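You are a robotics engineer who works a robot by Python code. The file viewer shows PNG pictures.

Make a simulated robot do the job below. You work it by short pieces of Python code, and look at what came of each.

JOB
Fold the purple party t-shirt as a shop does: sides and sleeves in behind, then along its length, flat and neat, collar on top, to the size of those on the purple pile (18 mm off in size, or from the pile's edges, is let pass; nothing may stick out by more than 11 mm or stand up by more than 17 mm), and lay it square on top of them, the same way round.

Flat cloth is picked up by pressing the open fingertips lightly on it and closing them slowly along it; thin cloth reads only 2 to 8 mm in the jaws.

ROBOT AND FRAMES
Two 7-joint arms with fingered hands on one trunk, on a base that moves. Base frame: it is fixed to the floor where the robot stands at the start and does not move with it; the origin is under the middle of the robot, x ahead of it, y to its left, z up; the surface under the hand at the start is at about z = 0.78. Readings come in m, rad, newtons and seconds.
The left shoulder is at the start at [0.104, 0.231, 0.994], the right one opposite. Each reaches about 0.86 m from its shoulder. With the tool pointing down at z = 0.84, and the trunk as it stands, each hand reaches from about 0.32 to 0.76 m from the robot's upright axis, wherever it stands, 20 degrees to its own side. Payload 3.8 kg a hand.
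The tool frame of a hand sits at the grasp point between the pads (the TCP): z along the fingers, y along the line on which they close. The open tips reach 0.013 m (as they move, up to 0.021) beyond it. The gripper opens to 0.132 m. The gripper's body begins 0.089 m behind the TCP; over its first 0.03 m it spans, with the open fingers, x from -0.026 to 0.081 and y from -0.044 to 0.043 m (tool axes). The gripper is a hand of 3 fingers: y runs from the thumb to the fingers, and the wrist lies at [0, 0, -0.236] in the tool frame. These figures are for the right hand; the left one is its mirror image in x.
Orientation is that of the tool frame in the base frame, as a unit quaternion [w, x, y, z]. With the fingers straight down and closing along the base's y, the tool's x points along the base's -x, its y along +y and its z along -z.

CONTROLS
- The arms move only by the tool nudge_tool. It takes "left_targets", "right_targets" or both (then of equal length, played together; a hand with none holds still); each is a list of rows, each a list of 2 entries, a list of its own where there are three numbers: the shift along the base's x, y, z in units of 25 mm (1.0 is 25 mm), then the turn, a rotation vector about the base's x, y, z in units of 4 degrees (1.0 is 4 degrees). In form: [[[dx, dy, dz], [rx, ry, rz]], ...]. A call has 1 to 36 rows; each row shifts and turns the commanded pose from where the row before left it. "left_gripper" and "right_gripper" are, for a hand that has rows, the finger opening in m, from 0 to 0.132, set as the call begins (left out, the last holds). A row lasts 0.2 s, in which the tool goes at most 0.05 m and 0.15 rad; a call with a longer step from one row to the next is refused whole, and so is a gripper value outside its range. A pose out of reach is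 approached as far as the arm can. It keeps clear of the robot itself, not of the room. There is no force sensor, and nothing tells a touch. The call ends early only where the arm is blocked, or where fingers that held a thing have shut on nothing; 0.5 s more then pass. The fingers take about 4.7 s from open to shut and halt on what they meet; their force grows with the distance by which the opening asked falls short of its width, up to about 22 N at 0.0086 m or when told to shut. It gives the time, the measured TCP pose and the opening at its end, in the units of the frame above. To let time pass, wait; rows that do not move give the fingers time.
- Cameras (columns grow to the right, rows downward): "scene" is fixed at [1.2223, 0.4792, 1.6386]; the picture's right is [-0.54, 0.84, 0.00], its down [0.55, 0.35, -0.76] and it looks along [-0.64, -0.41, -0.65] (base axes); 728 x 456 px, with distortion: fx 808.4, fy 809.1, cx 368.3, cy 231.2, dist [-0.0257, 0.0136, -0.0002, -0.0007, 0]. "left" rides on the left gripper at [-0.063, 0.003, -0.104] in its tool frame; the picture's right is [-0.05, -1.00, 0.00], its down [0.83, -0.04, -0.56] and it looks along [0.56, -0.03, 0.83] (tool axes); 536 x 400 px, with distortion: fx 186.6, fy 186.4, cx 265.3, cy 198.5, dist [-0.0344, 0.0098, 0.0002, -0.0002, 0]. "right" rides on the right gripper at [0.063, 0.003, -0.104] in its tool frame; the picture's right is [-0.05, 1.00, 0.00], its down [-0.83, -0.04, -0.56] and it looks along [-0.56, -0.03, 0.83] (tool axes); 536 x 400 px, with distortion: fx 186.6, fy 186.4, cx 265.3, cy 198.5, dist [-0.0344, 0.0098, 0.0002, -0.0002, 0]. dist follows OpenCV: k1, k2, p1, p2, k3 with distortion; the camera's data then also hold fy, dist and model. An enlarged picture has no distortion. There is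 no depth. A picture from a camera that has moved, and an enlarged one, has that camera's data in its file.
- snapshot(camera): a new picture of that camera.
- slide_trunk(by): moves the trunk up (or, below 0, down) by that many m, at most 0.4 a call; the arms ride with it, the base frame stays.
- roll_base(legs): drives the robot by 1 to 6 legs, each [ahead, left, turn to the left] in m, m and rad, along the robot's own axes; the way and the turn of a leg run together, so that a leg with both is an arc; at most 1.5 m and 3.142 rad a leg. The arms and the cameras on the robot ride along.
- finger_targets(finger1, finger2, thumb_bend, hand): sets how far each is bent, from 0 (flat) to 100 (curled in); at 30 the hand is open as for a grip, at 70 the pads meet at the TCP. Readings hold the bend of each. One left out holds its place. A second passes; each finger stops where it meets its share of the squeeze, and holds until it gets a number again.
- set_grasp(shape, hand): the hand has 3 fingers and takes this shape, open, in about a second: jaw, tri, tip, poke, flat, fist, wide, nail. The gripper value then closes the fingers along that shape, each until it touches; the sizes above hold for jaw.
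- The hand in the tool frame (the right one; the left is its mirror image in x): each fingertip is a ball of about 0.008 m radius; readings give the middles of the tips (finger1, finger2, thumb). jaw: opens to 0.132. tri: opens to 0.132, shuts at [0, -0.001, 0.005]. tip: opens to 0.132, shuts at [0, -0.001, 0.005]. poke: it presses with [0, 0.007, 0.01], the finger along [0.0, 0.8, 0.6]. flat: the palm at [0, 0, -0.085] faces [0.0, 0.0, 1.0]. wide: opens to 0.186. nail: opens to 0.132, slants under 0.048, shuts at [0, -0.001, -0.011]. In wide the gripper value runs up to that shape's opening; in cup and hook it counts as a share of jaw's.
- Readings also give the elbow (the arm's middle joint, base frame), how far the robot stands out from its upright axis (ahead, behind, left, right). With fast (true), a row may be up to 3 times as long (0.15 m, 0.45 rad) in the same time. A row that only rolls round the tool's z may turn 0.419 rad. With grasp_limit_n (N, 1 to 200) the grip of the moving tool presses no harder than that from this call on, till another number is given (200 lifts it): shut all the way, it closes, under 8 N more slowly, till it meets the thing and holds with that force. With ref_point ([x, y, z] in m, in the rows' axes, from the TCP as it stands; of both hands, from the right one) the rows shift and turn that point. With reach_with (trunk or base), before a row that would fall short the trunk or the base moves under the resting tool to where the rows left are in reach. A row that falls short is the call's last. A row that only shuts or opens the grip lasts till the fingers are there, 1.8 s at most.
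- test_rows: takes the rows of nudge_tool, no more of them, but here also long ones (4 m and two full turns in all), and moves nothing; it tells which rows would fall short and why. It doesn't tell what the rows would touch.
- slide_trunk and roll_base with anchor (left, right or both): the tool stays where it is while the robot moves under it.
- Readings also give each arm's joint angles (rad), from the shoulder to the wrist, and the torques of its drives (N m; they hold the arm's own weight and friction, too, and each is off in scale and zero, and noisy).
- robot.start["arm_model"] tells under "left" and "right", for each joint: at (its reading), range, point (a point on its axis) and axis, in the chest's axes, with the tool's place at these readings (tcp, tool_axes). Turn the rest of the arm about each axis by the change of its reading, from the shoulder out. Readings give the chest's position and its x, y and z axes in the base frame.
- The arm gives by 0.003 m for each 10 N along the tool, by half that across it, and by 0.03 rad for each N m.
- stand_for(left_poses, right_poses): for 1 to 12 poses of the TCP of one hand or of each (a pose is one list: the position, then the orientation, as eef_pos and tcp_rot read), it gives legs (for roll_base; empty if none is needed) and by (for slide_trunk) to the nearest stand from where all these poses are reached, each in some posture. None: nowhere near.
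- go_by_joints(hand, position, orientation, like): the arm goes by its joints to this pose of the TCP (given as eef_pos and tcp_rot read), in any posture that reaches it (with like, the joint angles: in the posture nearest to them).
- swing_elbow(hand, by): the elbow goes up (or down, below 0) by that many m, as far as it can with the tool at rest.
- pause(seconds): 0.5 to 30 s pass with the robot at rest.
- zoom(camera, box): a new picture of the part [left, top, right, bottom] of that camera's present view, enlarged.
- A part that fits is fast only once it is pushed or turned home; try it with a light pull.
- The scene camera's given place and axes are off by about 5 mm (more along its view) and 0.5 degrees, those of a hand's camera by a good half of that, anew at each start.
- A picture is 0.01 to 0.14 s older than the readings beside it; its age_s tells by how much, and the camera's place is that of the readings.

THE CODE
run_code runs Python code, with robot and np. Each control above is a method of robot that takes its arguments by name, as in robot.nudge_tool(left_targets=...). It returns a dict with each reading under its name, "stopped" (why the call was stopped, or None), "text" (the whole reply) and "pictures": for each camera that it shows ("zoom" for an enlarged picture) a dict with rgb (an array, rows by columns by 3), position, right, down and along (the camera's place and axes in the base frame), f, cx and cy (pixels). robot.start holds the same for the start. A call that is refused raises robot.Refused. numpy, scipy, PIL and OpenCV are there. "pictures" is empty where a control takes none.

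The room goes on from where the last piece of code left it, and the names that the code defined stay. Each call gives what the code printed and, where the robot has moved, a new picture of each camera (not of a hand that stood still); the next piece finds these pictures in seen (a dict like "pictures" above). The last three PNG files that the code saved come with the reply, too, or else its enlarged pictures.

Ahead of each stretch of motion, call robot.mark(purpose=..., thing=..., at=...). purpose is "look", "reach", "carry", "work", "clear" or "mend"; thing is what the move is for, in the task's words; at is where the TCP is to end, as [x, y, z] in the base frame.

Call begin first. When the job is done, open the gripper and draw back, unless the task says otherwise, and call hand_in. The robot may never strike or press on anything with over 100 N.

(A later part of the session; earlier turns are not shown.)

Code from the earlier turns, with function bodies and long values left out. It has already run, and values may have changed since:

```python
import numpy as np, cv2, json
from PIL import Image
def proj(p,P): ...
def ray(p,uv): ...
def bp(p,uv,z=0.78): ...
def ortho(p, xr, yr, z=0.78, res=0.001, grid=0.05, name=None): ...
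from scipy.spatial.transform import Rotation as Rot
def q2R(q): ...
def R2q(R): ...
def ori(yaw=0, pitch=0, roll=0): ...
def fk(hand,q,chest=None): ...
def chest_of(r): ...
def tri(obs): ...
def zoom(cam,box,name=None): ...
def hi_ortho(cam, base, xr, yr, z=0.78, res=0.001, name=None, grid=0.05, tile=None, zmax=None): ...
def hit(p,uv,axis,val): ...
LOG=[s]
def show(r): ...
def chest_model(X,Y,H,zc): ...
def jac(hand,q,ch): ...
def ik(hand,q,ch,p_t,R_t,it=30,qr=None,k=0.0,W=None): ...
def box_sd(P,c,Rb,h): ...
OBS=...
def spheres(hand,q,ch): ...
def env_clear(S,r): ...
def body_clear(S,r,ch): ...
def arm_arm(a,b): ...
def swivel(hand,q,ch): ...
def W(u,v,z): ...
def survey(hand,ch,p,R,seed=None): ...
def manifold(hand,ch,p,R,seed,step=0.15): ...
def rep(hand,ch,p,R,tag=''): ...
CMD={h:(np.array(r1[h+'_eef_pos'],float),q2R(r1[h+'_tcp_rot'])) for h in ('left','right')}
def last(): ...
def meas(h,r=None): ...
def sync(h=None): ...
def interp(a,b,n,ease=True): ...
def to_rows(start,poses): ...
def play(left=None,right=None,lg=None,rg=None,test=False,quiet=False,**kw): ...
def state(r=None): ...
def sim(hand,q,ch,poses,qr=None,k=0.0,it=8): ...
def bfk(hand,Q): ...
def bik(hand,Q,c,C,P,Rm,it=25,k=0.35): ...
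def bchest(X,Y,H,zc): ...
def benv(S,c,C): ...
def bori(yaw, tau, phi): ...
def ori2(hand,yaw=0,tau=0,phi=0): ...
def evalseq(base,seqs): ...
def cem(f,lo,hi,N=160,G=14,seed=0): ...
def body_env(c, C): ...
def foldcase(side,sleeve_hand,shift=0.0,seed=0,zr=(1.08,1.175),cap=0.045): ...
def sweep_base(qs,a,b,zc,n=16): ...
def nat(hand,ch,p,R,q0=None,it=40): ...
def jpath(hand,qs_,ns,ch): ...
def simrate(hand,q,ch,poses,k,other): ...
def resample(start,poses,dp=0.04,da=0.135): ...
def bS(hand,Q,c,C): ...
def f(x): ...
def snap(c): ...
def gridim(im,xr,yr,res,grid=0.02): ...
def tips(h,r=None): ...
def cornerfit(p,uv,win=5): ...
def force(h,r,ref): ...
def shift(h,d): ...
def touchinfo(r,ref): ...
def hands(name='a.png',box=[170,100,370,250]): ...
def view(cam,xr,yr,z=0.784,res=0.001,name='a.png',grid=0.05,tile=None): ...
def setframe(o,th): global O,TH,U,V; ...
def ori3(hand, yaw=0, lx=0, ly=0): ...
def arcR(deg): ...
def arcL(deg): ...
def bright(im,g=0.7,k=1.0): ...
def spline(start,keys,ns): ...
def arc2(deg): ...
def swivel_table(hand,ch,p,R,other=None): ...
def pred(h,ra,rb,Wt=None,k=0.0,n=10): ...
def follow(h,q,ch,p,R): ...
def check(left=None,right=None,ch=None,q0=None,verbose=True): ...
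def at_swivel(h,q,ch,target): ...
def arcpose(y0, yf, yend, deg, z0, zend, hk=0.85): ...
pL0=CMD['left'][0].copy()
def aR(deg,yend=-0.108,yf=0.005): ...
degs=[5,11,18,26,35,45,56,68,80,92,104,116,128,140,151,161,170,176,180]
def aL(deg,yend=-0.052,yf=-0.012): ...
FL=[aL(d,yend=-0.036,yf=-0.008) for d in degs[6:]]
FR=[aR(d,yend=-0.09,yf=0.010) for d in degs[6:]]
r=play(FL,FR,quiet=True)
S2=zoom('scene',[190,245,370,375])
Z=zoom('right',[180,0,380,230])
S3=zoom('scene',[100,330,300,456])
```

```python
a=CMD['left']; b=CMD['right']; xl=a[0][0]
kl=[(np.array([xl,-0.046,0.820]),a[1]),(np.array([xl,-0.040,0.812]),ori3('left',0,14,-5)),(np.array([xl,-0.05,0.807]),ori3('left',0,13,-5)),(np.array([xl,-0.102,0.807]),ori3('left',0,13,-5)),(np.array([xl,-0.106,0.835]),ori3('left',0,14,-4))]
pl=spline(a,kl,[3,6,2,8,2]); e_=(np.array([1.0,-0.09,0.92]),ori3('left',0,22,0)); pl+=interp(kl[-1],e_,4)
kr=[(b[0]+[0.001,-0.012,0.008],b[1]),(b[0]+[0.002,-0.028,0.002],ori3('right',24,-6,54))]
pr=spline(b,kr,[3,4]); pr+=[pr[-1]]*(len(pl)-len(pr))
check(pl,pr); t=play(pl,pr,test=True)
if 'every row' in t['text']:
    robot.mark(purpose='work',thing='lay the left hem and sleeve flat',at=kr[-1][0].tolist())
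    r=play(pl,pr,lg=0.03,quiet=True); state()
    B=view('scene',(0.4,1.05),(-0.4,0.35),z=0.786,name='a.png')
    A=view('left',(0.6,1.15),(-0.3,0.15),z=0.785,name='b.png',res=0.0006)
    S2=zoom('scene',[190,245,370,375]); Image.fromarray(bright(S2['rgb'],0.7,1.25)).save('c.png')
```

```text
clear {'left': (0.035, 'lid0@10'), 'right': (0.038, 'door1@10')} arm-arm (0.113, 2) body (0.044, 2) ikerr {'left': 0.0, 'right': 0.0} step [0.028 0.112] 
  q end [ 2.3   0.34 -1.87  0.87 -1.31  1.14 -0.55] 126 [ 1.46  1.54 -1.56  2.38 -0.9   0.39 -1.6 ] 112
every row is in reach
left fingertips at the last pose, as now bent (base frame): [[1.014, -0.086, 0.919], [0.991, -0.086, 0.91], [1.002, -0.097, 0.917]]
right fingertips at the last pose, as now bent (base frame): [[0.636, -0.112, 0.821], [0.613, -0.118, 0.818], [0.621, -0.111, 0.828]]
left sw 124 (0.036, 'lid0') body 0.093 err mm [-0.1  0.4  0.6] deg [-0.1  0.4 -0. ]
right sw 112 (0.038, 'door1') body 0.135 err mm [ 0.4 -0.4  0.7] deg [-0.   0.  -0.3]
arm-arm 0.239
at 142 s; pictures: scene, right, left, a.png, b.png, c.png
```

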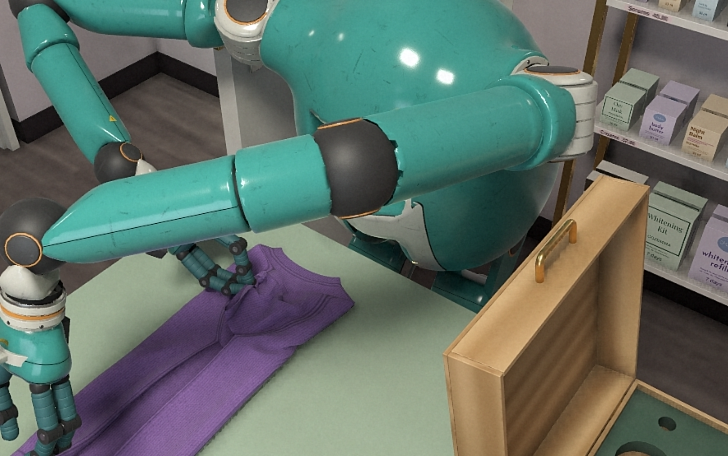

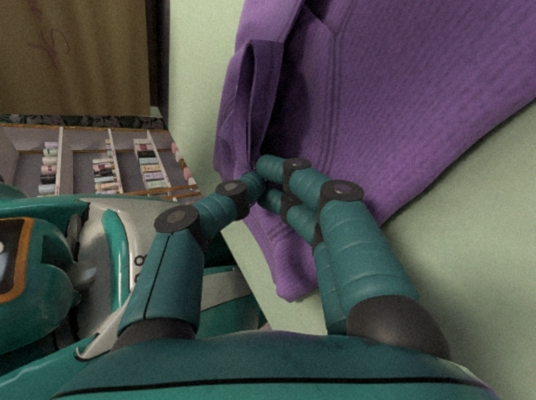

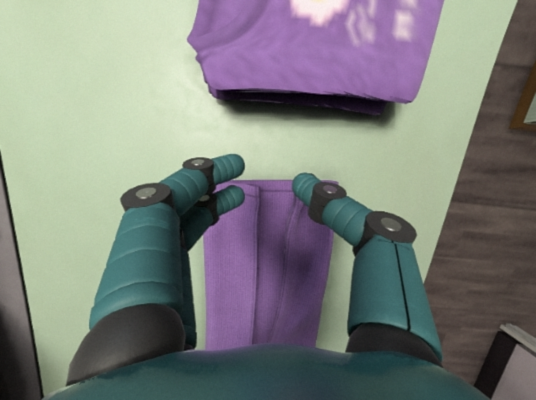

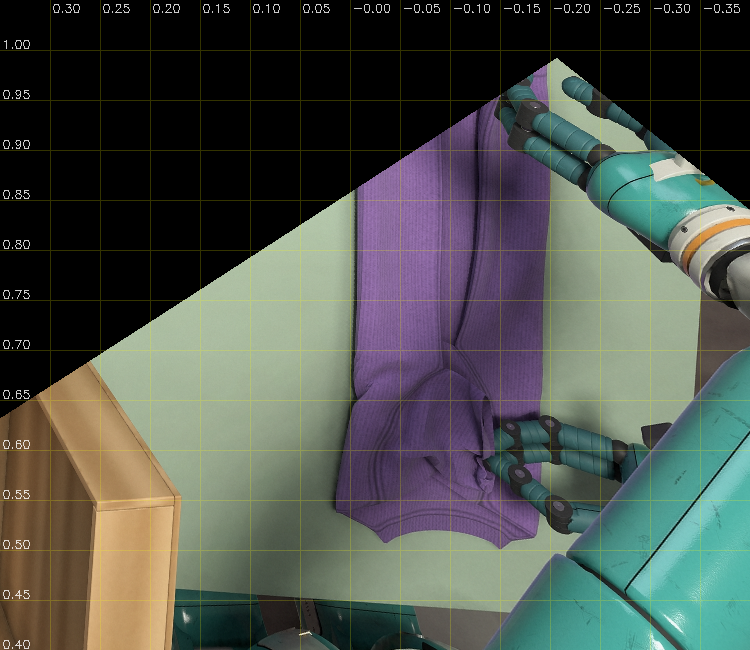

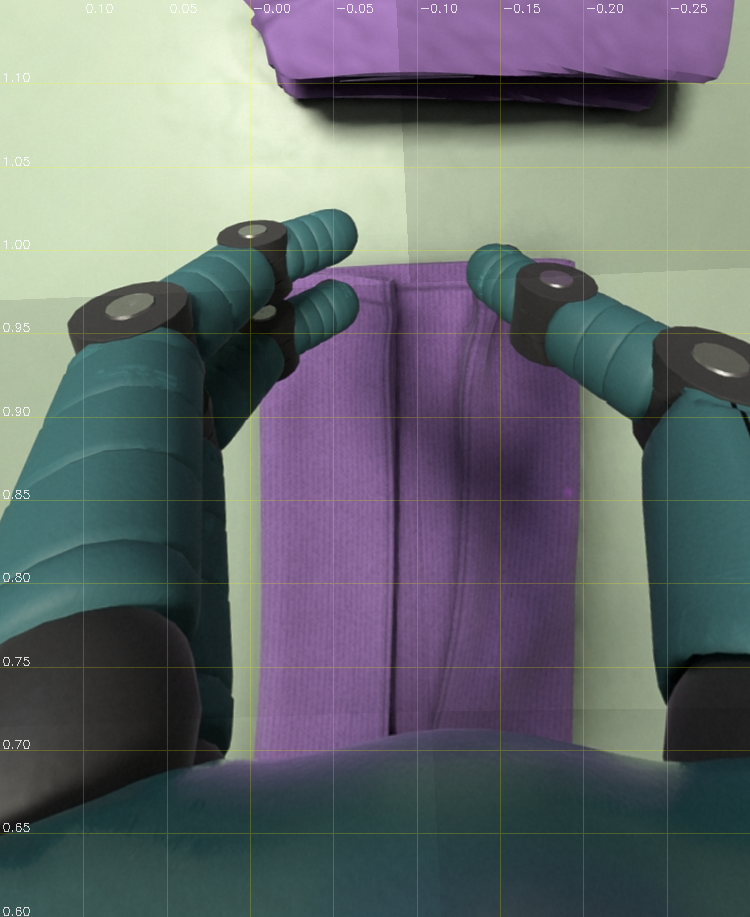

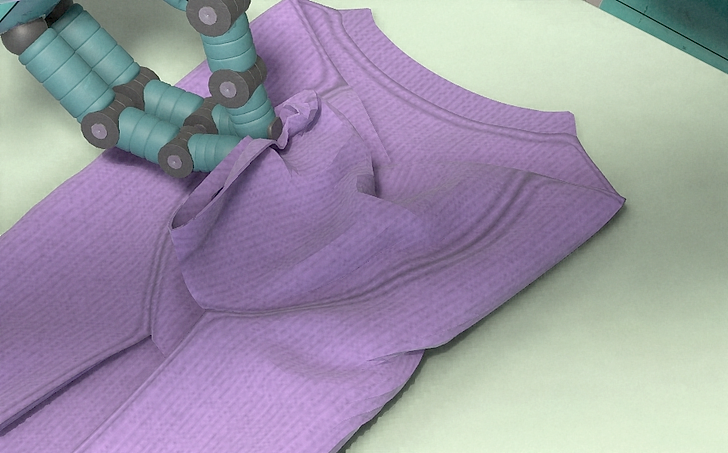

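```python
b=CMD['right']; kr=[(b[0]+[0.007,-0.010,0.004],b[1]),(b[0]+[0.012,-0.019,0.0],ori3('right',26,-6,54))]
pr=spline(b,kr,[2,3]); check(right=pr)
r=play(right=pr,quiet=True); state()
B=view('scene',(0.45,0.85),(-0.3,0.1),z=0.786,name='a.png',res=0.0006)
S2=zoom('scene',[190,245,370,375]); Image.fromarray(bright(S2['rgb'],0.7,1.25)).save('c.png')
```

```text
clear {'left': (0.036, 'lid0@0'), 'right': (0.035, 'door1@4')} arm-arm (0.236, 1) body (0.139, 0) ikerr {'left': 0.0, 'right': 0.0} step [0.006 0.012] 
  q end [ 2.28  0.34 -1.83  0.86 -1.34  1.16 -0.56] 124 [ 1.39  1.58 -1.49  2.32 -0.79  0.47 -1.75] 112
left sw 124 (0.036, 'lid0') body 0.093 err mm [-0.1  0.2  0.5] deg [-0.1  0.3 -0. ]
right sw 112 (0.035, 'door1') body 0.152 err mm [ 0.4 -0.8  0.9] deg [ 0.   0.2 -0.2]
arm-arm 0.234
at 144 s; pictures: scene, right, a.png, c.png
```

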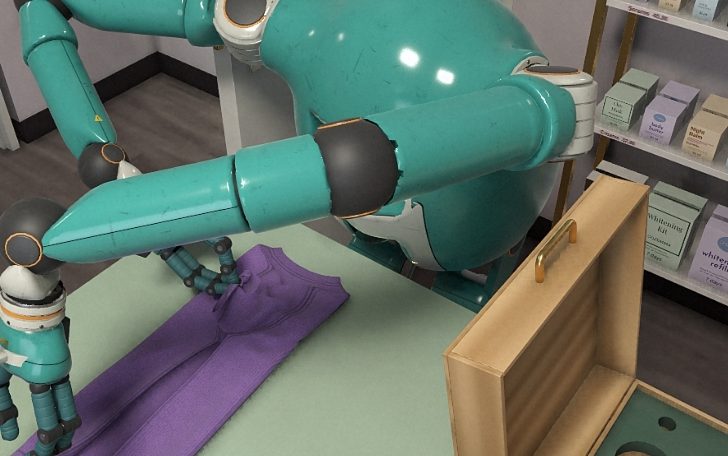

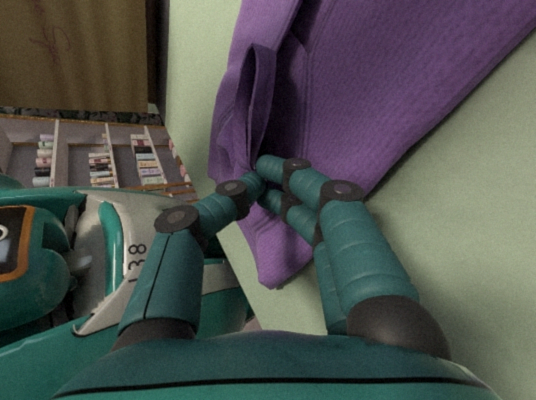

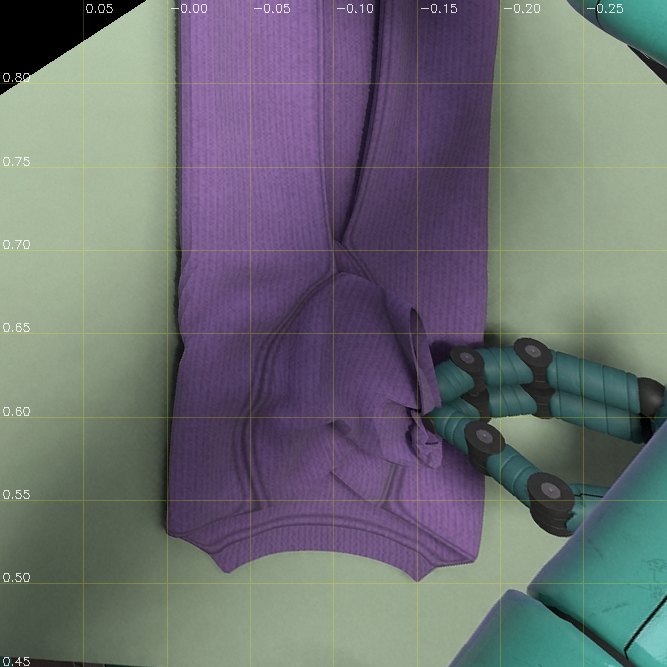

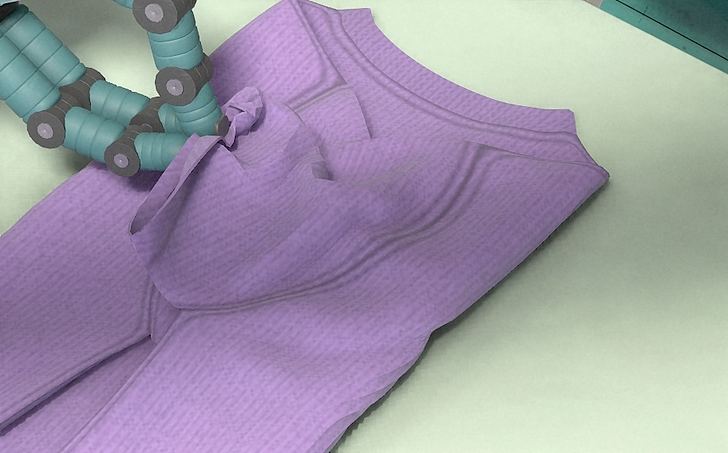

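```python
b=CMD['right']; k1=(b[0]+[0,-0.003,0.004],b[1]); k2=(b[0]+[0.0,-0.022,0.026],ori3('right',22,-5,42)); k3=(np.array([0.70,-0.125,0.90]),ori3('right',5,4,0))
pr=[b]+spline(b,[k1,k2],[3,3])+interp(k2,k3,8); check(right=pr)
robot.mark(purpose='clear',thing='left sleeve',at=k3[0].tolist())
r=play(right=pr,rg=0.022,quiet=True); state()
A=view('right',(0.45,0.85),(-0.3,0.1),z=0.787,name='a.png',res=0.0006)
S2=zoom('scene',[170,235,370,375]); Image.fromarray(bright(S2['rgb'],0.7,1.25)).save('c.png')
```

```text
clear {'left': (0.036, 'lid0@0'), 'right': (0.034, 'door1@2')} arm-arm (0.108, 14) body (0.134, 13) ikerr {'left': 0.0, 'right': 0.0} step [0.014 0.123] 
  q end [ 2.28  0.34 -1.83  0.87 -1.34  1.15 -0.56] 124 [ 2.2   1.08 -1.58  2.27 -1.45  1.31 -0.05] 108
left sw 124 (0.036, 'lid0') body 0.093 err mm [0.  0.2 0.4] deg [-0.1  0.3 -0. ]
right sw 108 (0.051, 'door0') body 0.136 err mm [ 0.9 -0.7  0.1] deg [-0.   0.1 -0.4]
arm-arm 0.108
at 148 s; pictures: scene, right, a.png, c.png
```

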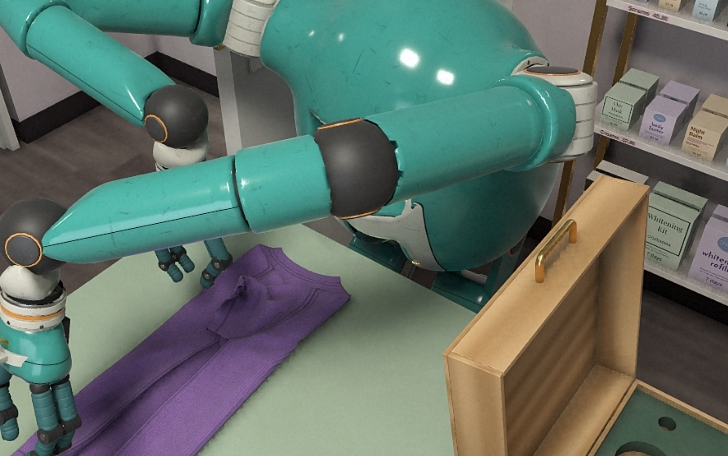

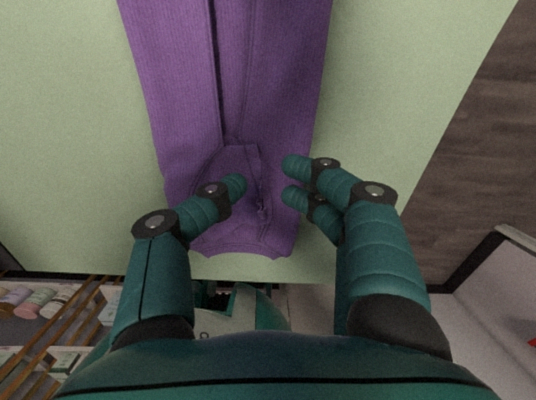

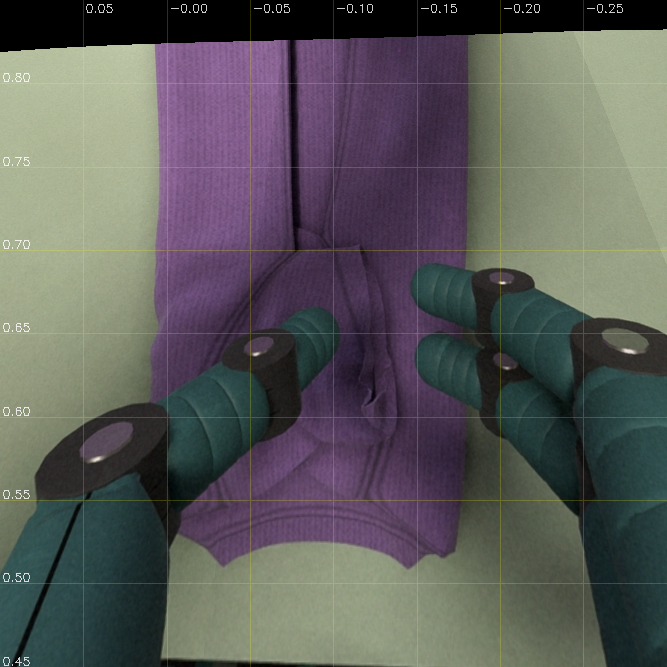

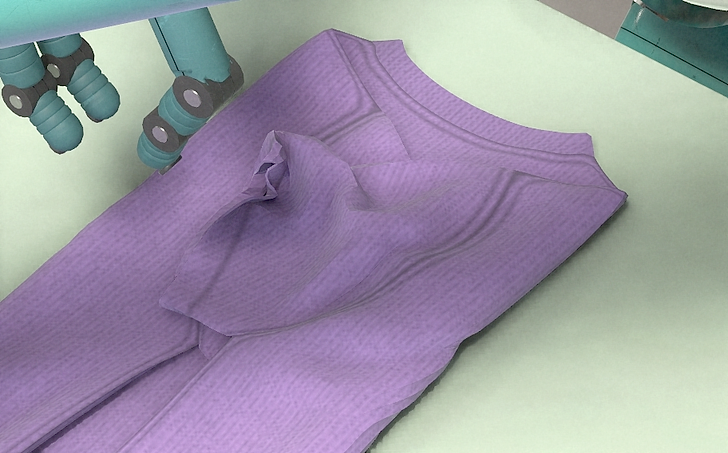

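```python
Rg=ori2('right',12,0,-1.5); g=np.array([0.617,-0.092,0.8003])
robot.mark(purpose='work',thing='smooth the left sleeve flat',at=g.tolist())
pr=interp(CMD['right'],(g+[0,0,0.04],Rg),4); check(right=pr+[(g,Rg)])
r=play(right=pr,quiet=True)
r=robot.finger_targets(finger1=70,finger2=70,thumb_bend=57,hand='right'); LOG.append(r); ref=last(); Z0=zoom('right',[170,70,410,250])
r=play(right=interp(CMD['right'],(g+[0,0,0.004],Rg),4)+[(g,Rg)],quiet=True); touchinfo(r,ref); print(tips('right').round(4))
Z=zoom('right',[170,70,410,250]); Image.fromarray(bright(np.hstack([Z0['rgb'],Z['rgb']]),0.7,1.25)).save('a.png')
```

```text
clear {'left': (0.036, 'lid0@0'), 'right': (0.051, 'door0@0')} arm-arm (0.115, 0) body (0.056, 3) ikerr {'left': 0.0, 'right': 0.0} step [0.04  0.042] 
  q end [ 2.29  0.34 -1.83  0.87 -1.34  1.16 -0.56] 124 [ 2.04  0.81 -1.7   2.39 -1.72  1.24  0.22] 107
   left z 0.9208 err [-0.3  0.2  0.8] F [-0.5  0.3  0.6] tips z [4.9 4.4 3.5] open 0.0317
   right z 0.8019 err [ 0.3 -0.3  1.6] F [ 0.9 -0.1  6. ] tips z [4.9 5.6 3.9] open 0.0267
[[ 0.6299 -0.0972  0.7972]
 [ 0.6067 -0.1027  0.7964]
 [ 0.6104 -0.0614  0.7973]]
at 151 s; pictures: scene, right, a.png
```

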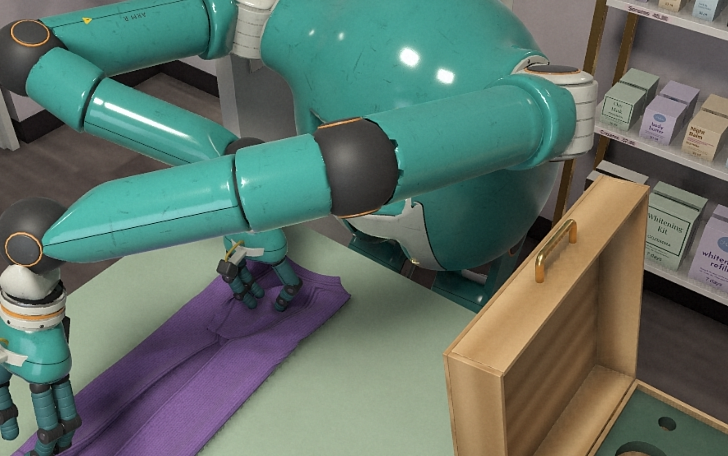

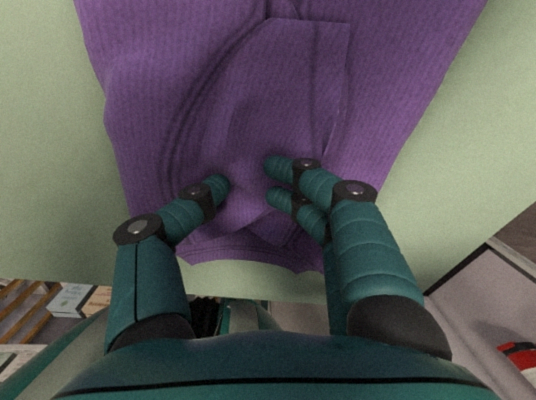

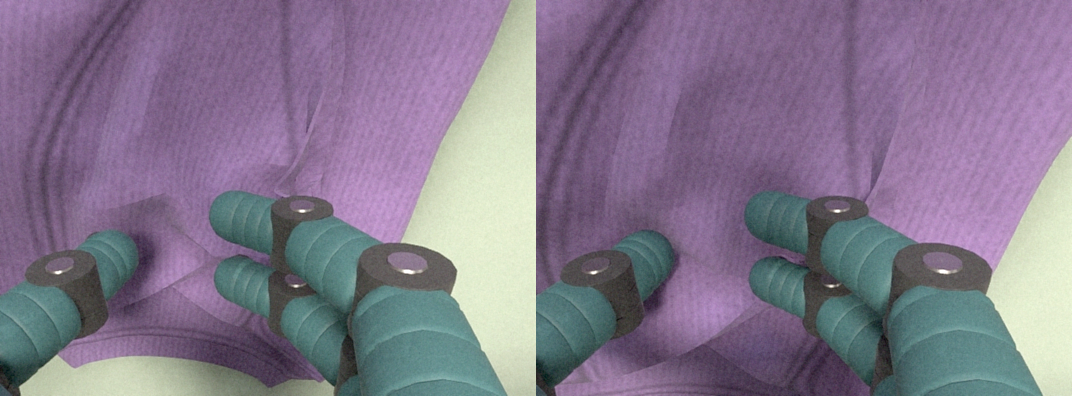

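```python
Rg=ori2('right',12,0,-4.5)
r=play(right=[(g+[0,0,0.0015],Rg)],quiet=True); touchinfo(r,ref)
ims=[]
for bnd in (58,47,37):
    r=robot.finger_targets(finger1=bnd,finger2=bnd,hand='right'); LOG.append(r)
    print(bnd,tips('right').round(4).tolist(),force('right',r,ref).round(1),r['right_eef_pos'])
a=CMD['right']; k1=(a[0]+[0,0,0.02],a[1]); k2=(np.array([0.75,-0.16,0.91]),ori3('right',0,4,0))
pr=interp(a,k1,2)+interp(k1,k2,5); check(right=pr)
robot.mark(purpose='clear',thing='left sleeve',at=k2[0].tolist())
r=play(right=pr,quiet=True); state()
A=view('right',(0.45,0.9),(-0.3,0.1),z=0.787,name='a.png',res=0.0006)
B=view('scene',(0.45,1.0),(-0.3,0.1),z=0.786,name='b.png',res=0.0007)
S2=zoom('scene',[170,235,370,375]); Image.fromarray(bright(S2['rgb'],0.7,1.25)).save('c.png')
```

```text
left z 0.9205 err [-0.2  0.3  0.5] F [-0.2  0.2  0. ] tips z [4.9 4.4 3.5] open 0.0317
   right z 0.8033 err [0.1 0.3 1.5] F [0.3 1.7 4.3] tips z [4.9 5.6 3.9] open 0.0267
58 [[0.6343, -0.1166, 0.7999], [0.6113, -0.1226, 0.8005], [0.6103, -0.0609, 0.797]] [-0.1  2.   5.3] [0.6172, -0.0915, 0.8033]
47 [[0.6381, -0.1328, 0.802], [0.6141, -0.1397, 0.8019], [0.6102, -0.0609, 0.797]] [-0.   1.9  5.4] [0.6171, -0.0915, 0.8033]
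37 [[0.6424, -0.1492, 0.8024], [0.6183, -0.1548, 0.802], [0.6102, -0.0608, 0.797]] [0.1 2.  3.6] [0.6171, -0.0914, 0.8033]
clear {'left': (0.037, 'lid0@0'), 'right': (0.051, 'door0@0')} arm-arm (0.092, 6) body (0.052, 0) ikerr {'left': 0.0, 'right': 0.0} step [0.043 0.057] 
  q end [ 2.28  0.34 -1.83  0.86 -1.34  1.15 -0.56] 124 [ 2.18  1.17 -1.59  2.14 -1.41  1.33 -0.19] 107
left sw 124 (0.037, 'lid0') body 0.093 err mm [0.  0.4 0.5] deg [-0.1  0.3 -0. ]
right sw 107 (0.051, 'door0') body 0.194 err mm [ 0.6 -0.4  0.3] deg [-0.2 -0.   0.1]
arm-arm 0.092
at 157 s; pictures: scene, right, a.png, b.png, c.png
```

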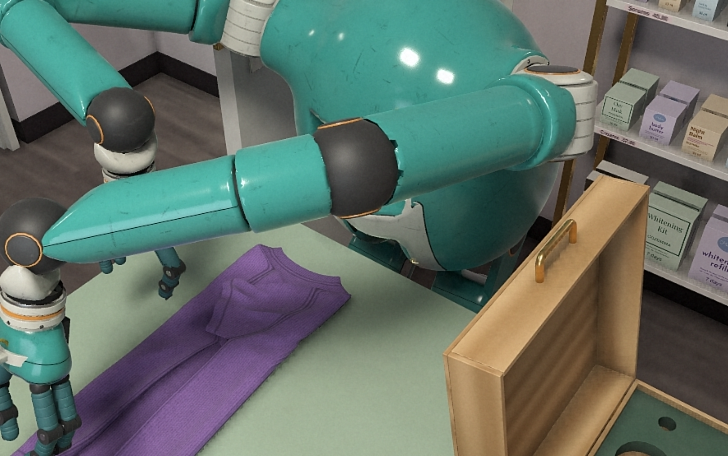

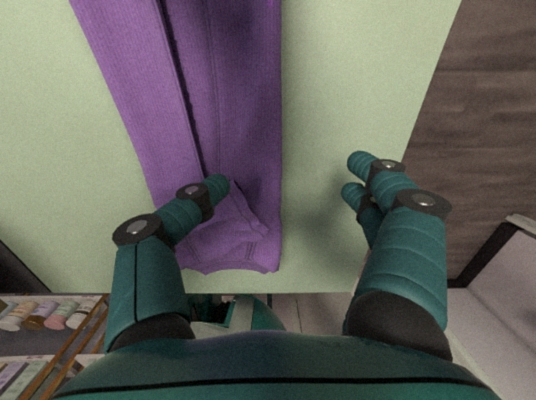

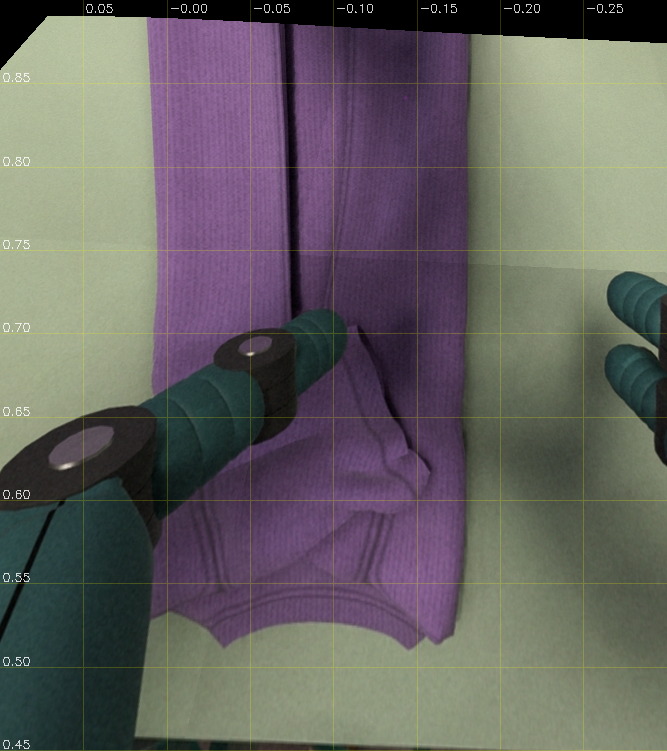

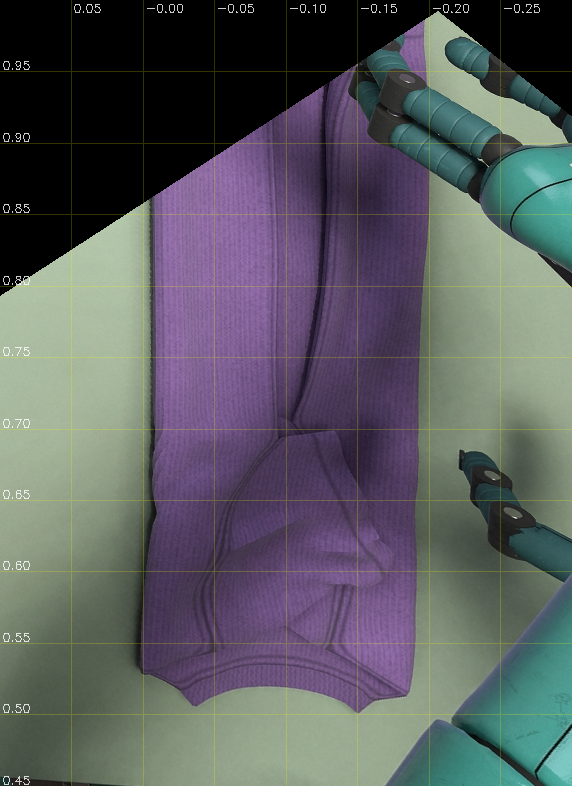

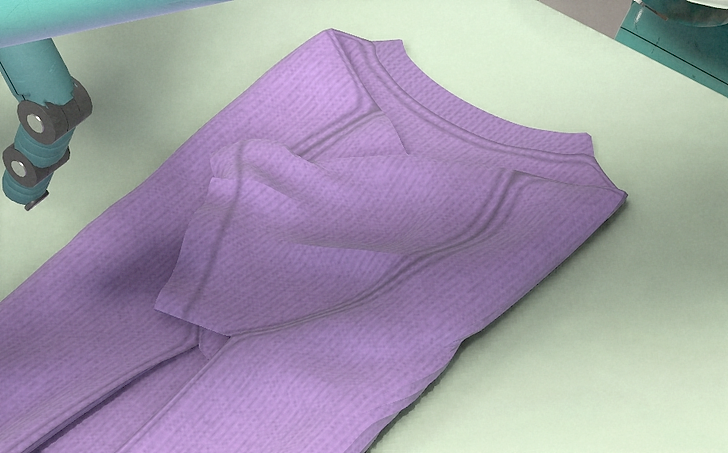

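```python
r=last(); chA=chest_of(r); X0,Y0,H0=r['robot x, y, heading']
def table2(hand,ch,p,R,seed=None):
    rows=survey(hand,ch,np.array(p),R,seed)
    if not rows: print('  ',hand,'unreachable'); return None
    k=max(1,len(rows)//7)
    print('  ',hand,'j4 %.2f'%rows[0][4][3],' '.join('%.0f:%.3f(j7 %.1f)'%(x[0],min(x[1][0],x[2]),x[4][6]) for x in rows[::k]+rows[-1:] if abs(x[0])>80)); return rows
print('hem pinch')
for yl,ly in ((-0.03,0),(-0.03,-5),(-0.028,-8)):
    table2('left',chA,[0.973,yl,0.797],ori3('left',90,0,ly))
table2('right',chA,[0.973,-0.155,0.80],ori3('right',-90,0,0))
for X,Y,H,zc in [(0.22,0.0,0,1.096),(0.17,0.01,5,1.096),(0.22,0.0,0,1.16),(0.15,0.02,10,1.14)]:
    ch=chest_model(X,Y,np.radians(H),zc); print('stand',X,Y,H,zc); print(' fold end')
    table2('left',ch,[0.55,-0.03,0.82],ori3('left',90,10,0)); table2('right',ch,[0.55,-0.155,0.82],ori3('right',-90,5,0))
    print(' long edge'); table2('left',ch,[0.56,-0.02,0.80],ori3('left',180,0,0),seed=np.array([2.3,0.9,-1.8,2.0,-1.2,1.2,2.2])); table2('right',ch,[0.715,-0.01,0.80],ori3('right',0,0,0))
```

```text
hem pinch
   left j4 0.43 160:0.035(j7 0.5) 143:0.035(j7 0.6) 125:0.035(j7 0.6) 106:0.034(j7 0.6) 88:0.034(j7 0.6)
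   left j4 0.58 86:0.034(j7 0.7) 105:0.034(j7 0.7) 122:0.035(j7 0.6) 140:0.035(j7 0.6) 157:0.036(j7 0.5) 163:0.036(j7 0.4)
   left j4 0.66 160:0.036(j7 0.4) 144:0.035(j7 0.5) 127:0.035(j7 0.6) 109:0.034(j7 0.7) 91:0.034(j7 0.7)
   right j4 0.85 87:0.049(j7 0.6) 104:0.050(j7 0.6) 121:0.051(j7 0.6) 137:0.051(j7 0.5) 154:0.051(j7 0.4) 159:0.051(j7 0.4)
stand 0.22 0.0 0 1.096
 fold end
   left j4 2.18 89:-0.005(j7 2.1) 100:0.005(j7 2.1) 112:0.031(j7 2.2) 123:0.044(j7 2.2) 135:0.044(j7 2.2) 147:0.044(j7 2.2) 159:0.040(j7 2.2) 169:0.030(j7 2.1) 169:0.030(j7 2.1)
   right j4 2.51 
 long edge
   left j4 2.04 -176:0.003(j7 2.1) -178:0.008(j7 2.2) -180:0.012(j7 2.3) 179:0.017(j7 2.4) 177:0.021(j7 2.5) 175:0.026(j7 2.6) 173:0.031(j7 2.7) 171:0.036(j7 2.8) 169:0.041(j7 2.9) 167:0.047(j7 3.0) 167:0.047(j7 3.0)
   right j4 1.59 86:0.007(j7 -0.2) 102:0.011(j7 -0.2) 118:0.014(j7 -0.2) 134:0.018(j7 -0.3) 149:0.020(j7 -0.5) 162:0.021(j7 -0.7) 166:0.022(j7 -0.8)
stand 0.17 0.01 5 1.096
 fold end
   left j4 1.94 97:-0.019(j7 1.9) 115:0.031(j7 1.9) 132:0.082(j7 1.9) 150:0.065(j7 1.8) 164:0.035(j7 1.7) 174:0.012(j7 1.4) 179:0.001(j7 1.2)
   right j4 2.42 88:-0.006(j7 1.6) 98:-0.000(j7 1.6) 107:0.006(j7 1.6) 117:0.014(j7 1.7) 128:0.026(j7 1.7) 142:0.033(j7 1.8) 142:0.033(j7 1.8)
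 long edge
   left j4 1.78 -177:0.001(j7 2.2) 180:0.007(j7 2.2) 177:0.014(j7 2.3) 174:0.021(j7 2.4) 171:0.028(j7 2.5) 168:0.035(j7 2.6) 165:0.042(j7 2.7) 162:0.049(j7 2.8) 158:0.057(j7 2.9) 154:0.065(j7 2.9) 149:0.073(j7 3.0) 149:0.073(j7 3.0)
   right j4 1.50 96:0.019(j7 -0.3) 111:0.023(j7 -0.3) 127:0.026(j7 -0.4) 142:0.029(j7 -0.5) 156:0.030(j7 -0.7) 160:0.031(j7 -0.8)
stand 0.22 0.0 0 1.16
 fold end
   left j4 2.08 96:0.005(j7 2.1) 138:0.061(j7 2.3) -177:-0.017(j7 2.4) -172:-0.033(j7 1.7) -172:-0.034(j7 1.0) -171:-0.035(j7 0.2) -169:-0.041(j7 -0.5) -162:-0.064(j7 -0.6)
   right j4 2.39 84:-0.001(j7 1.6) 97:0.007(j7 1.7) 109:0.018(j7 1.8) 122:0.032(j7 1.9) 136:0.049(j7 2.0) 151:0.058(j7 2.2) 151:0.058(j7 2.2)
 long edge
   left j4 1.93 -177:0.001(j7 2.1) -179:0.005(j7 2.2) -180:0.008(j7 2.3) 179:0.011(j7 2.4) 178:0.014(j7 2.5) 177:0.017(j7 2.6) 175:0.021(j7 2.7) 174:0.024(j7 2.8) 172:0.029(j7 2.9) 170:0.033(j7 3.0) 170:0.033(j7 3.0)
   right j4 1.45 97:0.055(j7 -0.3) 114:0.056(j7 -0.3) 131:0.057(j7 -0.3) 146:0.058(j7 -0.5) 159:0.058(j7 -0.6) 167:0.058(j7 -0.8)
stand 0.15 0.02 10 1.14
 fold end
   left j4 1.70 91:-0.022(j7 1.7) 116:0.052(j7 1.7) 140:0.060(j7 1.7) 161:0.022(j7 1.6) 175:-0.008(j7 1.2) -176:-0.031(j7 0.9) -167:-0.052(j7 0.5) -165:-0.058(j7 0.4)
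   right j4 2.35 88:-0.014(j7 1.5) 98:-0.006(j7 1.5) 106:0.003(j7 1.6) 115:0.014(j7 1.6) 124:0.027(j7 1.7) 136:0.047(j7 1.8) 141:0.056(j7 1.8)
 long edge
   left j4 1.54 128:0.074(j7 3.0) 139:0.065(j7 2.9) 149:0.050(j7 2.8) 158:0.035(j7 2.7) 166:0.020(j7 2.5) 173:0.006(j7 2.4) 180:-0.008(j7 2.2) -177:-0.016(j7 2.1)
   right j4 1.44 85:0.061(j7 -0.4) 101:0.064(j7 -0.4) 116:0.068(j7 -0.4) 131:0.071(j7 -0.5) 146:0.074(j7 -0.6) 159:0.075(j7 -0.8) 159:0.075(j7 -0.8)
at 157 s; pictures: none, as the robot has not moved
```

```python
qL0=np.array(r['left_joint angles']); qR0=np.array(r['right_joint angles'])
def ride(pose,a,b):
    Rz=Rot.from_euler('z',b[2]-a[2]); return (np.array([b[0],b[1],0])+Rz.apply(np.asarray(pose[0])-[a[0],a[1],0]),Rz*pose[1])
def sweep_q(q,a,b,zc=1.096,n=12):
    out=[]
    for t in np.linspace(0,1,n):
        x=np.array(a)+(np.array(b)-np.array(a))*t; ch=chest_model(x[0],x[1],x[2],zc); out.append([env_clear(*spheres(h,q[h],ch)) for h in ('left','right')])
    print('  roll: left',min(o[0] for o in out),'right',min(o[1] for o in out))
yL,yR=-0.034,-0.156
preL=(np.array([0.972,yL,0.83]),ori3('left',90,2,-3)); preR=(np.array([0.975,yR,0.835]),ori3('right',-90,2,0))
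aL_=interp(CMD['left'],preL,13); aR_=interp(CMD['right'],preR,13)
S1=(X0,Y0,H0); S2=(0.165,0.008,H0); ch2_=chest_model(*S2,1.096)
for swl,swr in ((124,107),(140,140),(145,150)):
    print('swivels',swl,swr)
    q={'left':at_swivel('left',qL0,chA,swl),'right':at_swivel('right',qR0,chA,swr)}
    print('  up by',[(fk(h,q[h],chA)[2][3][2]-r[h+'_elbow'][2]).round(3) for h in q])
    q=check(aL_,aR_,q0=q)
    def arc1(h,y,yaw): return spline((np.array([0.965,y,0.80]),ori3(h,yaw,2,0)),[(np.array([0.945,y-0.002,0.88]),ori3(h,yaw,10,0)),(np.array([0.895,y-0.005,0.945]),ori3(h,yaw,20,0)),(np.array([0.828,y-0.008,0.985]),ori3(h,yaw,28,0))],[4,4,4])
    bL,bR=arc1('left',yL,90),arc1('right',yR,-90); q=check(bL,bR,q0=q); sweep_q(q,S1,S2)
    def arc2_(h,st,y,yaw,le): return spline(st,[(np.array([0.61,y+0.004,0.925]),ori3(h,yaw,20,0)),(np.array([0.575,y,0.86]),ori3(h,yaw,le+4,0)),(np.array([0.56,y,0.82]),ori3(h,yaw,le,0)),(np.array([0.51,y,0.812]),ori3(h,yaw,-4,0))],[4,4,3,4])
    q=check(arc2_('left',ride(bL[-1],S1,S2),yL+0.008,90,8),arc2_('right',ride(bR[-1],S1,S2),yR+0.008,-90,8),ch=ch2_,q0=q)
```

```text
swivels 124 107
  up by [np.float64(-0.0), np.float64(-0.0)]
clear {'left': (0.035, 'lid0@10'), 'right': (0.05, 'door0@11')} arm-arm (0.026, 8) body (0.088, 4) ikerr {'left': 0.0, 'right': 0.0} step [0.023 0.155] 
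  q end [ 2.1   0.36 -1.84  0.69 -1.06  1.26  0.71] 121 [ 2.01  0.67 -1.66  0.95 -1.31  1.32  0.65] 110
clear {'left': (0.035, 'lid0@0'), 'right': (0.05, 'door0@0')} arm-arm (0.03, 0) body (0.105, 0) ikerr {'left': 0.0, 'right': 0.0} step [0.021 0.044] 
  q end [ 2.73  0.68 -2.    1.9  -1.44  1.01  1.7 ] 138 [ 2.39  1.22 -1.68  2.17 -1.69  1.26  1.47] 111
  roll: left (0.042, 'lid0') right (-0.012, 'door3')
clear {'left': (0.07, 'lid3@14'), 'right': (-0.016, 'door3@3')} arm-arm (0.03, 0) body (0.113, 10) ikerr {'left': 0.0, 'right': 0.0} step [0.022 0.052] 
  q end [ 2.4   0.53 -1.96  2.   -1.27  0.87  1.75] 130 [ 2.09  1.15 -1.82  2.33 -1.56  1.13  1.54] 113
swivels 140 140
  up by [np.float64(0.021), np.float64(0.126)]
clear {'left': (0.036, 'lid0@10'), 'right': (0.051, 'door0@0')} arm-arm (0.026, 8) body (0.08, 3) ikerr {'left': 0.0, 'right': 0.0} step [0.023 0.155] 
  q end [ 2.19  0.32 -2.15  0.69 -0.73  1.17  0.63] 140 [ 2.29  0.53 -2.4   0.94 -0.59  1.04  0.44] 152
clear {'left': (0.036, 'lid0@0'), 'right': (0.05, 'door0@10')} arm-arm (0.03, 0) body (0.088, 10) ikerr {'left': 0.0, 'right': 0.0} step [0.021 0.044] 
  q end [ 2.96  0.54 -2.29  1.89 -1.21  0.73  1.61] 158 [ 2.96  0.99 -2.43  2.15 -1.49  0.74  1.48] 143
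  roll: left (0.045, 'lid0') right (0.009, 'door5')
clear {'left': (0.091, 'table16@14'), 'right': (0.01, 'door5@0')} arm-arm (0.03, 0) body (0.077, 10) ikerr {'left': 0.0, 'right': 0.0} step [0.022 0.052] 
  q end [ 2.59  0.43 -2.16  1.99 -1.04  0.65  1.61] 145 [ 2.59  0.89 -2.44  2.31 -1.36  0.62  1.46] 144
swivels 145 150
  up by [np.float64(0.027), np.float64(0.152)]
clear {'left': (0.036, 'lid0@10'), 'right': (0.05, 'door0@0')} arm-arm (0.026, 8) body (0.076, 2) ikerr {'left': 0.0, 'right': 0.0} step [0.023 0.155] 
  q end [ 2.22  0.3  -2.26  0.69 -0.61  1.15  0.6 ] 146 [ 2.34  0.47 -2.57  0.94 -0.39  1.01  0.35] 161
clear {'left': (0.036, 'lid0@0'), 'right': (0.05, 'door0@10')} arm-arm (0.03, 0) body (0.077, 9) ikerr {'left': 0.0, 'right': 0.0} step [0.021 0.044] 
  q end [ 2.96  0.53 -2.29  1.89 -1.2   0.73  1.61] 158 [ 2.96  0.99 -2.43  2.15 -1.49  0.74  1.48] 143
  roll: left (0.045, 'lid0') right (0.009, 'door5')
clear {'left': (0.091, 'table16@14'), 'right': (0.01, 'door5@0')} arm-arm (0.03, 0) body (0.077, 10) ikerr {'left': 0.0, 'right': 0.0} step [0.022 0.052] 
  q end [ 2.59  0.43 -2.16  1.99 -1.03  0.65  1.61] 145 [ 2.59  0.89 -2.44  2.31 -1.36  0.62  1.46] 144
at 157 s; pictures: none, as the robot has not moved
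```

```python
import inspect, time
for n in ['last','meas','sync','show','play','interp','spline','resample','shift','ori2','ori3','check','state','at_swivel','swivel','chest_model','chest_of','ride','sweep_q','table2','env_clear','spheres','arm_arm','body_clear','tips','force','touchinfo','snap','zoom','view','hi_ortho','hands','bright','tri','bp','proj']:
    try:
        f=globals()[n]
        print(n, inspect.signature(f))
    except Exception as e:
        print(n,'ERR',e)
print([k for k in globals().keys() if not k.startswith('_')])
p=snap('scene')
from PIL import Image
Image.fromarray(p['rgb']).save('scene_now.png')
```

```text
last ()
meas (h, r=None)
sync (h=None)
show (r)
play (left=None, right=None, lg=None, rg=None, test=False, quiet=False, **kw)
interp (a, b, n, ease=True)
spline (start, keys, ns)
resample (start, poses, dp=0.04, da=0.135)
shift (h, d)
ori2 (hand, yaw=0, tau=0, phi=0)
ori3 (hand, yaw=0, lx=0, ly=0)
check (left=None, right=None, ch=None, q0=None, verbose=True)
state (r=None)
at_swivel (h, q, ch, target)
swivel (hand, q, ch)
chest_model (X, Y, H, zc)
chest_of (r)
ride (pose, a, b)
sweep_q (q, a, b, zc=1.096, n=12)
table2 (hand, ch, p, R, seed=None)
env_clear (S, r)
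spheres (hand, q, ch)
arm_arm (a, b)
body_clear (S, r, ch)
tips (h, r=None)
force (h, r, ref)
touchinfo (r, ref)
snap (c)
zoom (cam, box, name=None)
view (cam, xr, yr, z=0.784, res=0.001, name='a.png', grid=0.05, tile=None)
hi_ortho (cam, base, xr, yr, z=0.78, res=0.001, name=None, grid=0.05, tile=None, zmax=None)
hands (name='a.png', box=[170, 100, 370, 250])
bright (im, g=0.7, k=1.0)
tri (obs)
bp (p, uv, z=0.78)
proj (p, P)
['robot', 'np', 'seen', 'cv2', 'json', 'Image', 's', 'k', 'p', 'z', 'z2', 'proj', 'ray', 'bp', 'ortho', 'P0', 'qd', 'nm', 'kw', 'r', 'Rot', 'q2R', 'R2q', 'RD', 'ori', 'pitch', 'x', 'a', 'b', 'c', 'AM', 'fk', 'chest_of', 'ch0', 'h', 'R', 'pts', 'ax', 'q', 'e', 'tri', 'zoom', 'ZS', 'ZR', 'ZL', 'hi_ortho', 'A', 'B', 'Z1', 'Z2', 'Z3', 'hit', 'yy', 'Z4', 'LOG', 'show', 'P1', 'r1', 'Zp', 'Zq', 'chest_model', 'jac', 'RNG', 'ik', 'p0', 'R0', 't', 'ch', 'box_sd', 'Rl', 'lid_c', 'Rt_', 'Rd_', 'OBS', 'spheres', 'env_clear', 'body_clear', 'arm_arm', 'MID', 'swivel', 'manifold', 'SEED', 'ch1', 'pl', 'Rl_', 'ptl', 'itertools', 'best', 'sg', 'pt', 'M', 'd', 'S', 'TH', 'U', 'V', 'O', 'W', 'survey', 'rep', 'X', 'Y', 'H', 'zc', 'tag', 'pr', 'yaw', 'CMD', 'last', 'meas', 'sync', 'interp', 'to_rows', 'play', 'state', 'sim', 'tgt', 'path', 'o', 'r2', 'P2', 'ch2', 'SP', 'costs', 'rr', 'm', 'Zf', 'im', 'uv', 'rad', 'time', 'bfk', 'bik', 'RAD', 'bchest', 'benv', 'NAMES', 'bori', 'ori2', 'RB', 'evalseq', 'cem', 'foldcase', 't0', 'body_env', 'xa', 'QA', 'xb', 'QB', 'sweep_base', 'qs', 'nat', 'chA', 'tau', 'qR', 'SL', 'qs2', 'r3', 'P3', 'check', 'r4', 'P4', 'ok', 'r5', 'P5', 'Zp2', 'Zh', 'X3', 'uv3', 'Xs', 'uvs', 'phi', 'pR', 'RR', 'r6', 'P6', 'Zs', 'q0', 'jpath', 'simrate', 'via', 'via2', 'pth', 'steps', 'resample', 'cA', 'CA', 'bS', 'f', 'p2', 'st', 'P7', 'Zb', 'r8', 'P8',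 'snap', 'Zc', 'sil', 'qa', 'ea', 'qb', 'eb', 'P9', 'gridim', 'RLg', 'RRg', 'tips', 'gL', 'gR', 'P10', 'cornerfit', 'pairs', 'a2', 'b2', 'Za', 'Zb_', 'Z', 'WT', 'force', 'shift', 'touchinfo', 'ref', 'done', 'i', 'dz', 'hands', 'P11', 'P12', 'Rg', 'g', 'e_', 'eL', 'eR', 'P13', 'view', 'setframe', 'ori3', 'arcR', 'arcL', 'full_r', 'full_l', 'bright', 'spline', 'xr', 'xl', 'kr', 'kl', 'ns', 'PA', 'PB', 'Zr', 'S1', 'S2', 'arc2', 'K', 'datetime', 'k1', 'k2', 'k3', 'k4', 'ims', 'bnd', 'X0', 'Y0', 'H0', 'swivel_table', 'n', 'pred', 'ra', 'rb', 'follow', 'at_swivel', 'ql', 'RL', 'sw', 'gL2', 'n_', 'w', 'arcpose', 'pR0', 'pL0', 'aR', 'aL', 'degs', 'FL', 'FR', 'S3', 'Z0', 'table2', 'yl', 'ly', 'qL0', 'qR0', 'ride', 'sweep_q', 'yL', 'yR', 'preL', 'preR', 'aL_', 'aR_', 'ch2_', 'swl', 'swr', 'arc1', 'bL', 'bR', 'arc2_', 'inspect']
at 157 s; pictures: scene_now.png
```

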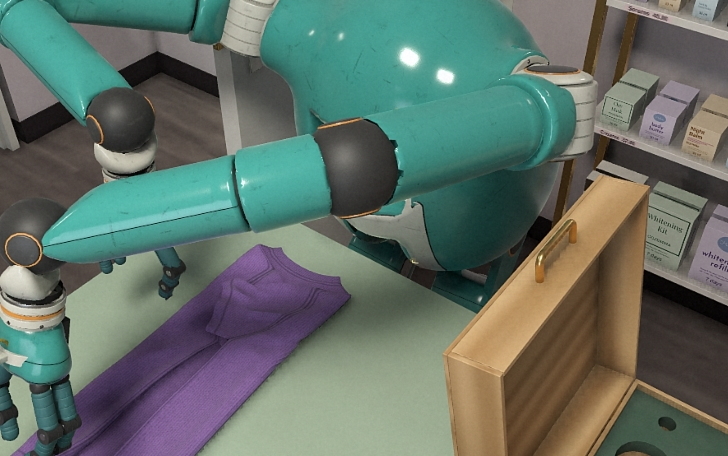

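```python
print(OBS)
print(preL,preR,yL,yR,S1,S2,X0,Y0,H0)
pl_=snap('left'); pr_=snap('right')
Image.fromarray(np.hstack([bright(pl_['rgb']),bright(pr_['rgb'])])).save('a.png')
r=last(); print({k:v for k,v in r.items() if k not in('pictures','text')})
```

```text
{'lid': (array([0.63923479, 0.34693459, 0.95774754]), array([[ 0.99834182,  0.05677457, -0.0095008 ],
       [-0.05756403,  0.98465016, -0.16477393],
       [ 0.        ,  0.16504761,  0.9862856 ]]), array([0.165, 0.03 , 0.145])), 'lidhandle': (array([0.63771466, 0.32057076, 1.11555324]), array([[ 0.99834182,  0.05677457, -0.0095008 ],
       [-0.05756403,  0.98465016, -0.16477393],
       [ 0.        ,  0.16504761,  0.9862856 ]]), array([0.06 , 0.008, 0.022])), 'case': (array([0.65, 0.55, 0.6 ]), array([[ 0.99844076,  0.0558215 ,  0.        ],
       [-0.0558215 ,  0.99844076, -0.        ],
       [-0.        ,  0.        ,  1.        ]]), array([0.17 , 0.19 , 0.235])), 'unit': (array([1.1 , 0.55, 0.7 ]), array([[ 0.99844076,  0.0558215 ,  0.        ],
       [-0.0558215 ,  0.99844076, -0.        ],
       [-0.        ,  0.        ,  1.        ]]), array([0.23, 0.26, 0.45])), 'door': (array([-0.06 , -0.378,  1.   ]), array([[ 0.99950656,  0.03141076,  0.        ],
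       [-0.03141076,  0.99950656, -0.        ],
       [-0.        ,  0.        ,  1.        ]]), array([0.402, 0.023, 1.   ])), 'lever': (array([ 0.22 , -0.325,  1.023]), array([[ 0.99950656,  0.03141076,  0.        ],
       [-0.03141076,  0.99950656, -0.        ],
       [-0.        ,  0.        ,  1.        ]]), array([0.072, 0.042, 0.013])), 'table': (array([ 0.875, -0.035,  0.76 ]), array([[ 0.99844076,  0.0558215 ,  0.        ],
       [-0.0558215 ,  0.99844076, -0.        ],
       [-0.        ,  0.        ,  1.        ]]), array([0.437, 0.32 , 0.02 ])), 'pile': (array([ 1.18 , -0.115,  0.806]), array([[1., 0., 0.],
       [0., 1., 0.],
       [0., 0., 1.]]), array([0.095, 0.12 , 0.027]))}
(array([ 0.972, -0.034,  0.83 ]), Rotation.from_matrix(array([[-0.00091355, -0.99939097,  0.03488355],
                            [-0.99862967, -0.00091355, -0.05232533],
                            [ 0.05232533, -0.03488355, -0.99802064]]))) (array([ 0.975, -0.156,  0.835]), Rotation.from_matrix(array([[ 0.        , -0.99939083,  0.0348995 ],
                            [-1.        , -0.        ,  0.        ],
                            [ 0.        , -0.0348995 , -0.99939083]]))) -0.034 -0.156 (0.3213, -0.0202, -0.026) (0.165, 0.008, -0.026) 0.3213 -0.0202 -0.026
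{'stopped': None, 't': 156.6, 'left_eef_pos': [1.0, -0.0896, 0.9205], 'left_tcp_rot': [0.188, 0.0, 0.982, -0.001], 'left_opening': 0.0317, 'left_shape': 'jaw', 'left_bend': [61.0, 61.0, 60.0], 'left_fingertips': [[-0.0117, 0.0226, 0.0049], [0.0118, 0.0236, 0.0044], [0.0, -0.0239, 0.0035]], 'left_joint angles': [2.283, 0.342, -1.831, 0.864, -1.335, 1.154, -0.555], 'left_joint torques': [17.69, 3.71, 4.0, -4.49, -0.26, -0.22, 0.07], 'left_elbow': [0.7129, 0.13, 1.1831], 'right_eef_pos': [0.7506, -0.1604, 0.9103], 'right_tcp_rot': [0.002, 0.999, 0.001, 0.035], 'right_opening': 0.0802, 'right_shape': 'fingers', 'right_bend': [37.0, 37.0, 55.0], 'right_fingertips': [[0.0129, 0.0615, 0.0057], [-0.0118, 0.062, 0.006], [-0.0005, -0.0318, 0.0039]], 'right_joint angles': [2.166, 1.171, -1.574, 2.136, -1.415, 1.342, -0.192], 'right_joint torques': [13.52, 2.65, 5.67, -0.62, -0.09, 0.02, 0.01], 'right_elbow': [0.646, -0.4399, 1.2041], "right joints allow a turn about the tool's z of": [3.142, -2.793], 'trunk travel left (down, up)': [-0.396, 0.086], 'robot x, y, heading': [0.3213, -0.0202, -0.026], 'stands out': [0.72, 0.28, 0.3, 0.48], 'chest position': [0.3574, -0.0198, 1.0963], 'chest axes': [[0.9107, -0.0225, -0.4125], [0.0247, 0.9997, 0.0], [0.4123, -0.0102, 0.911]]}
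at 157 s; pictures: a.png
```

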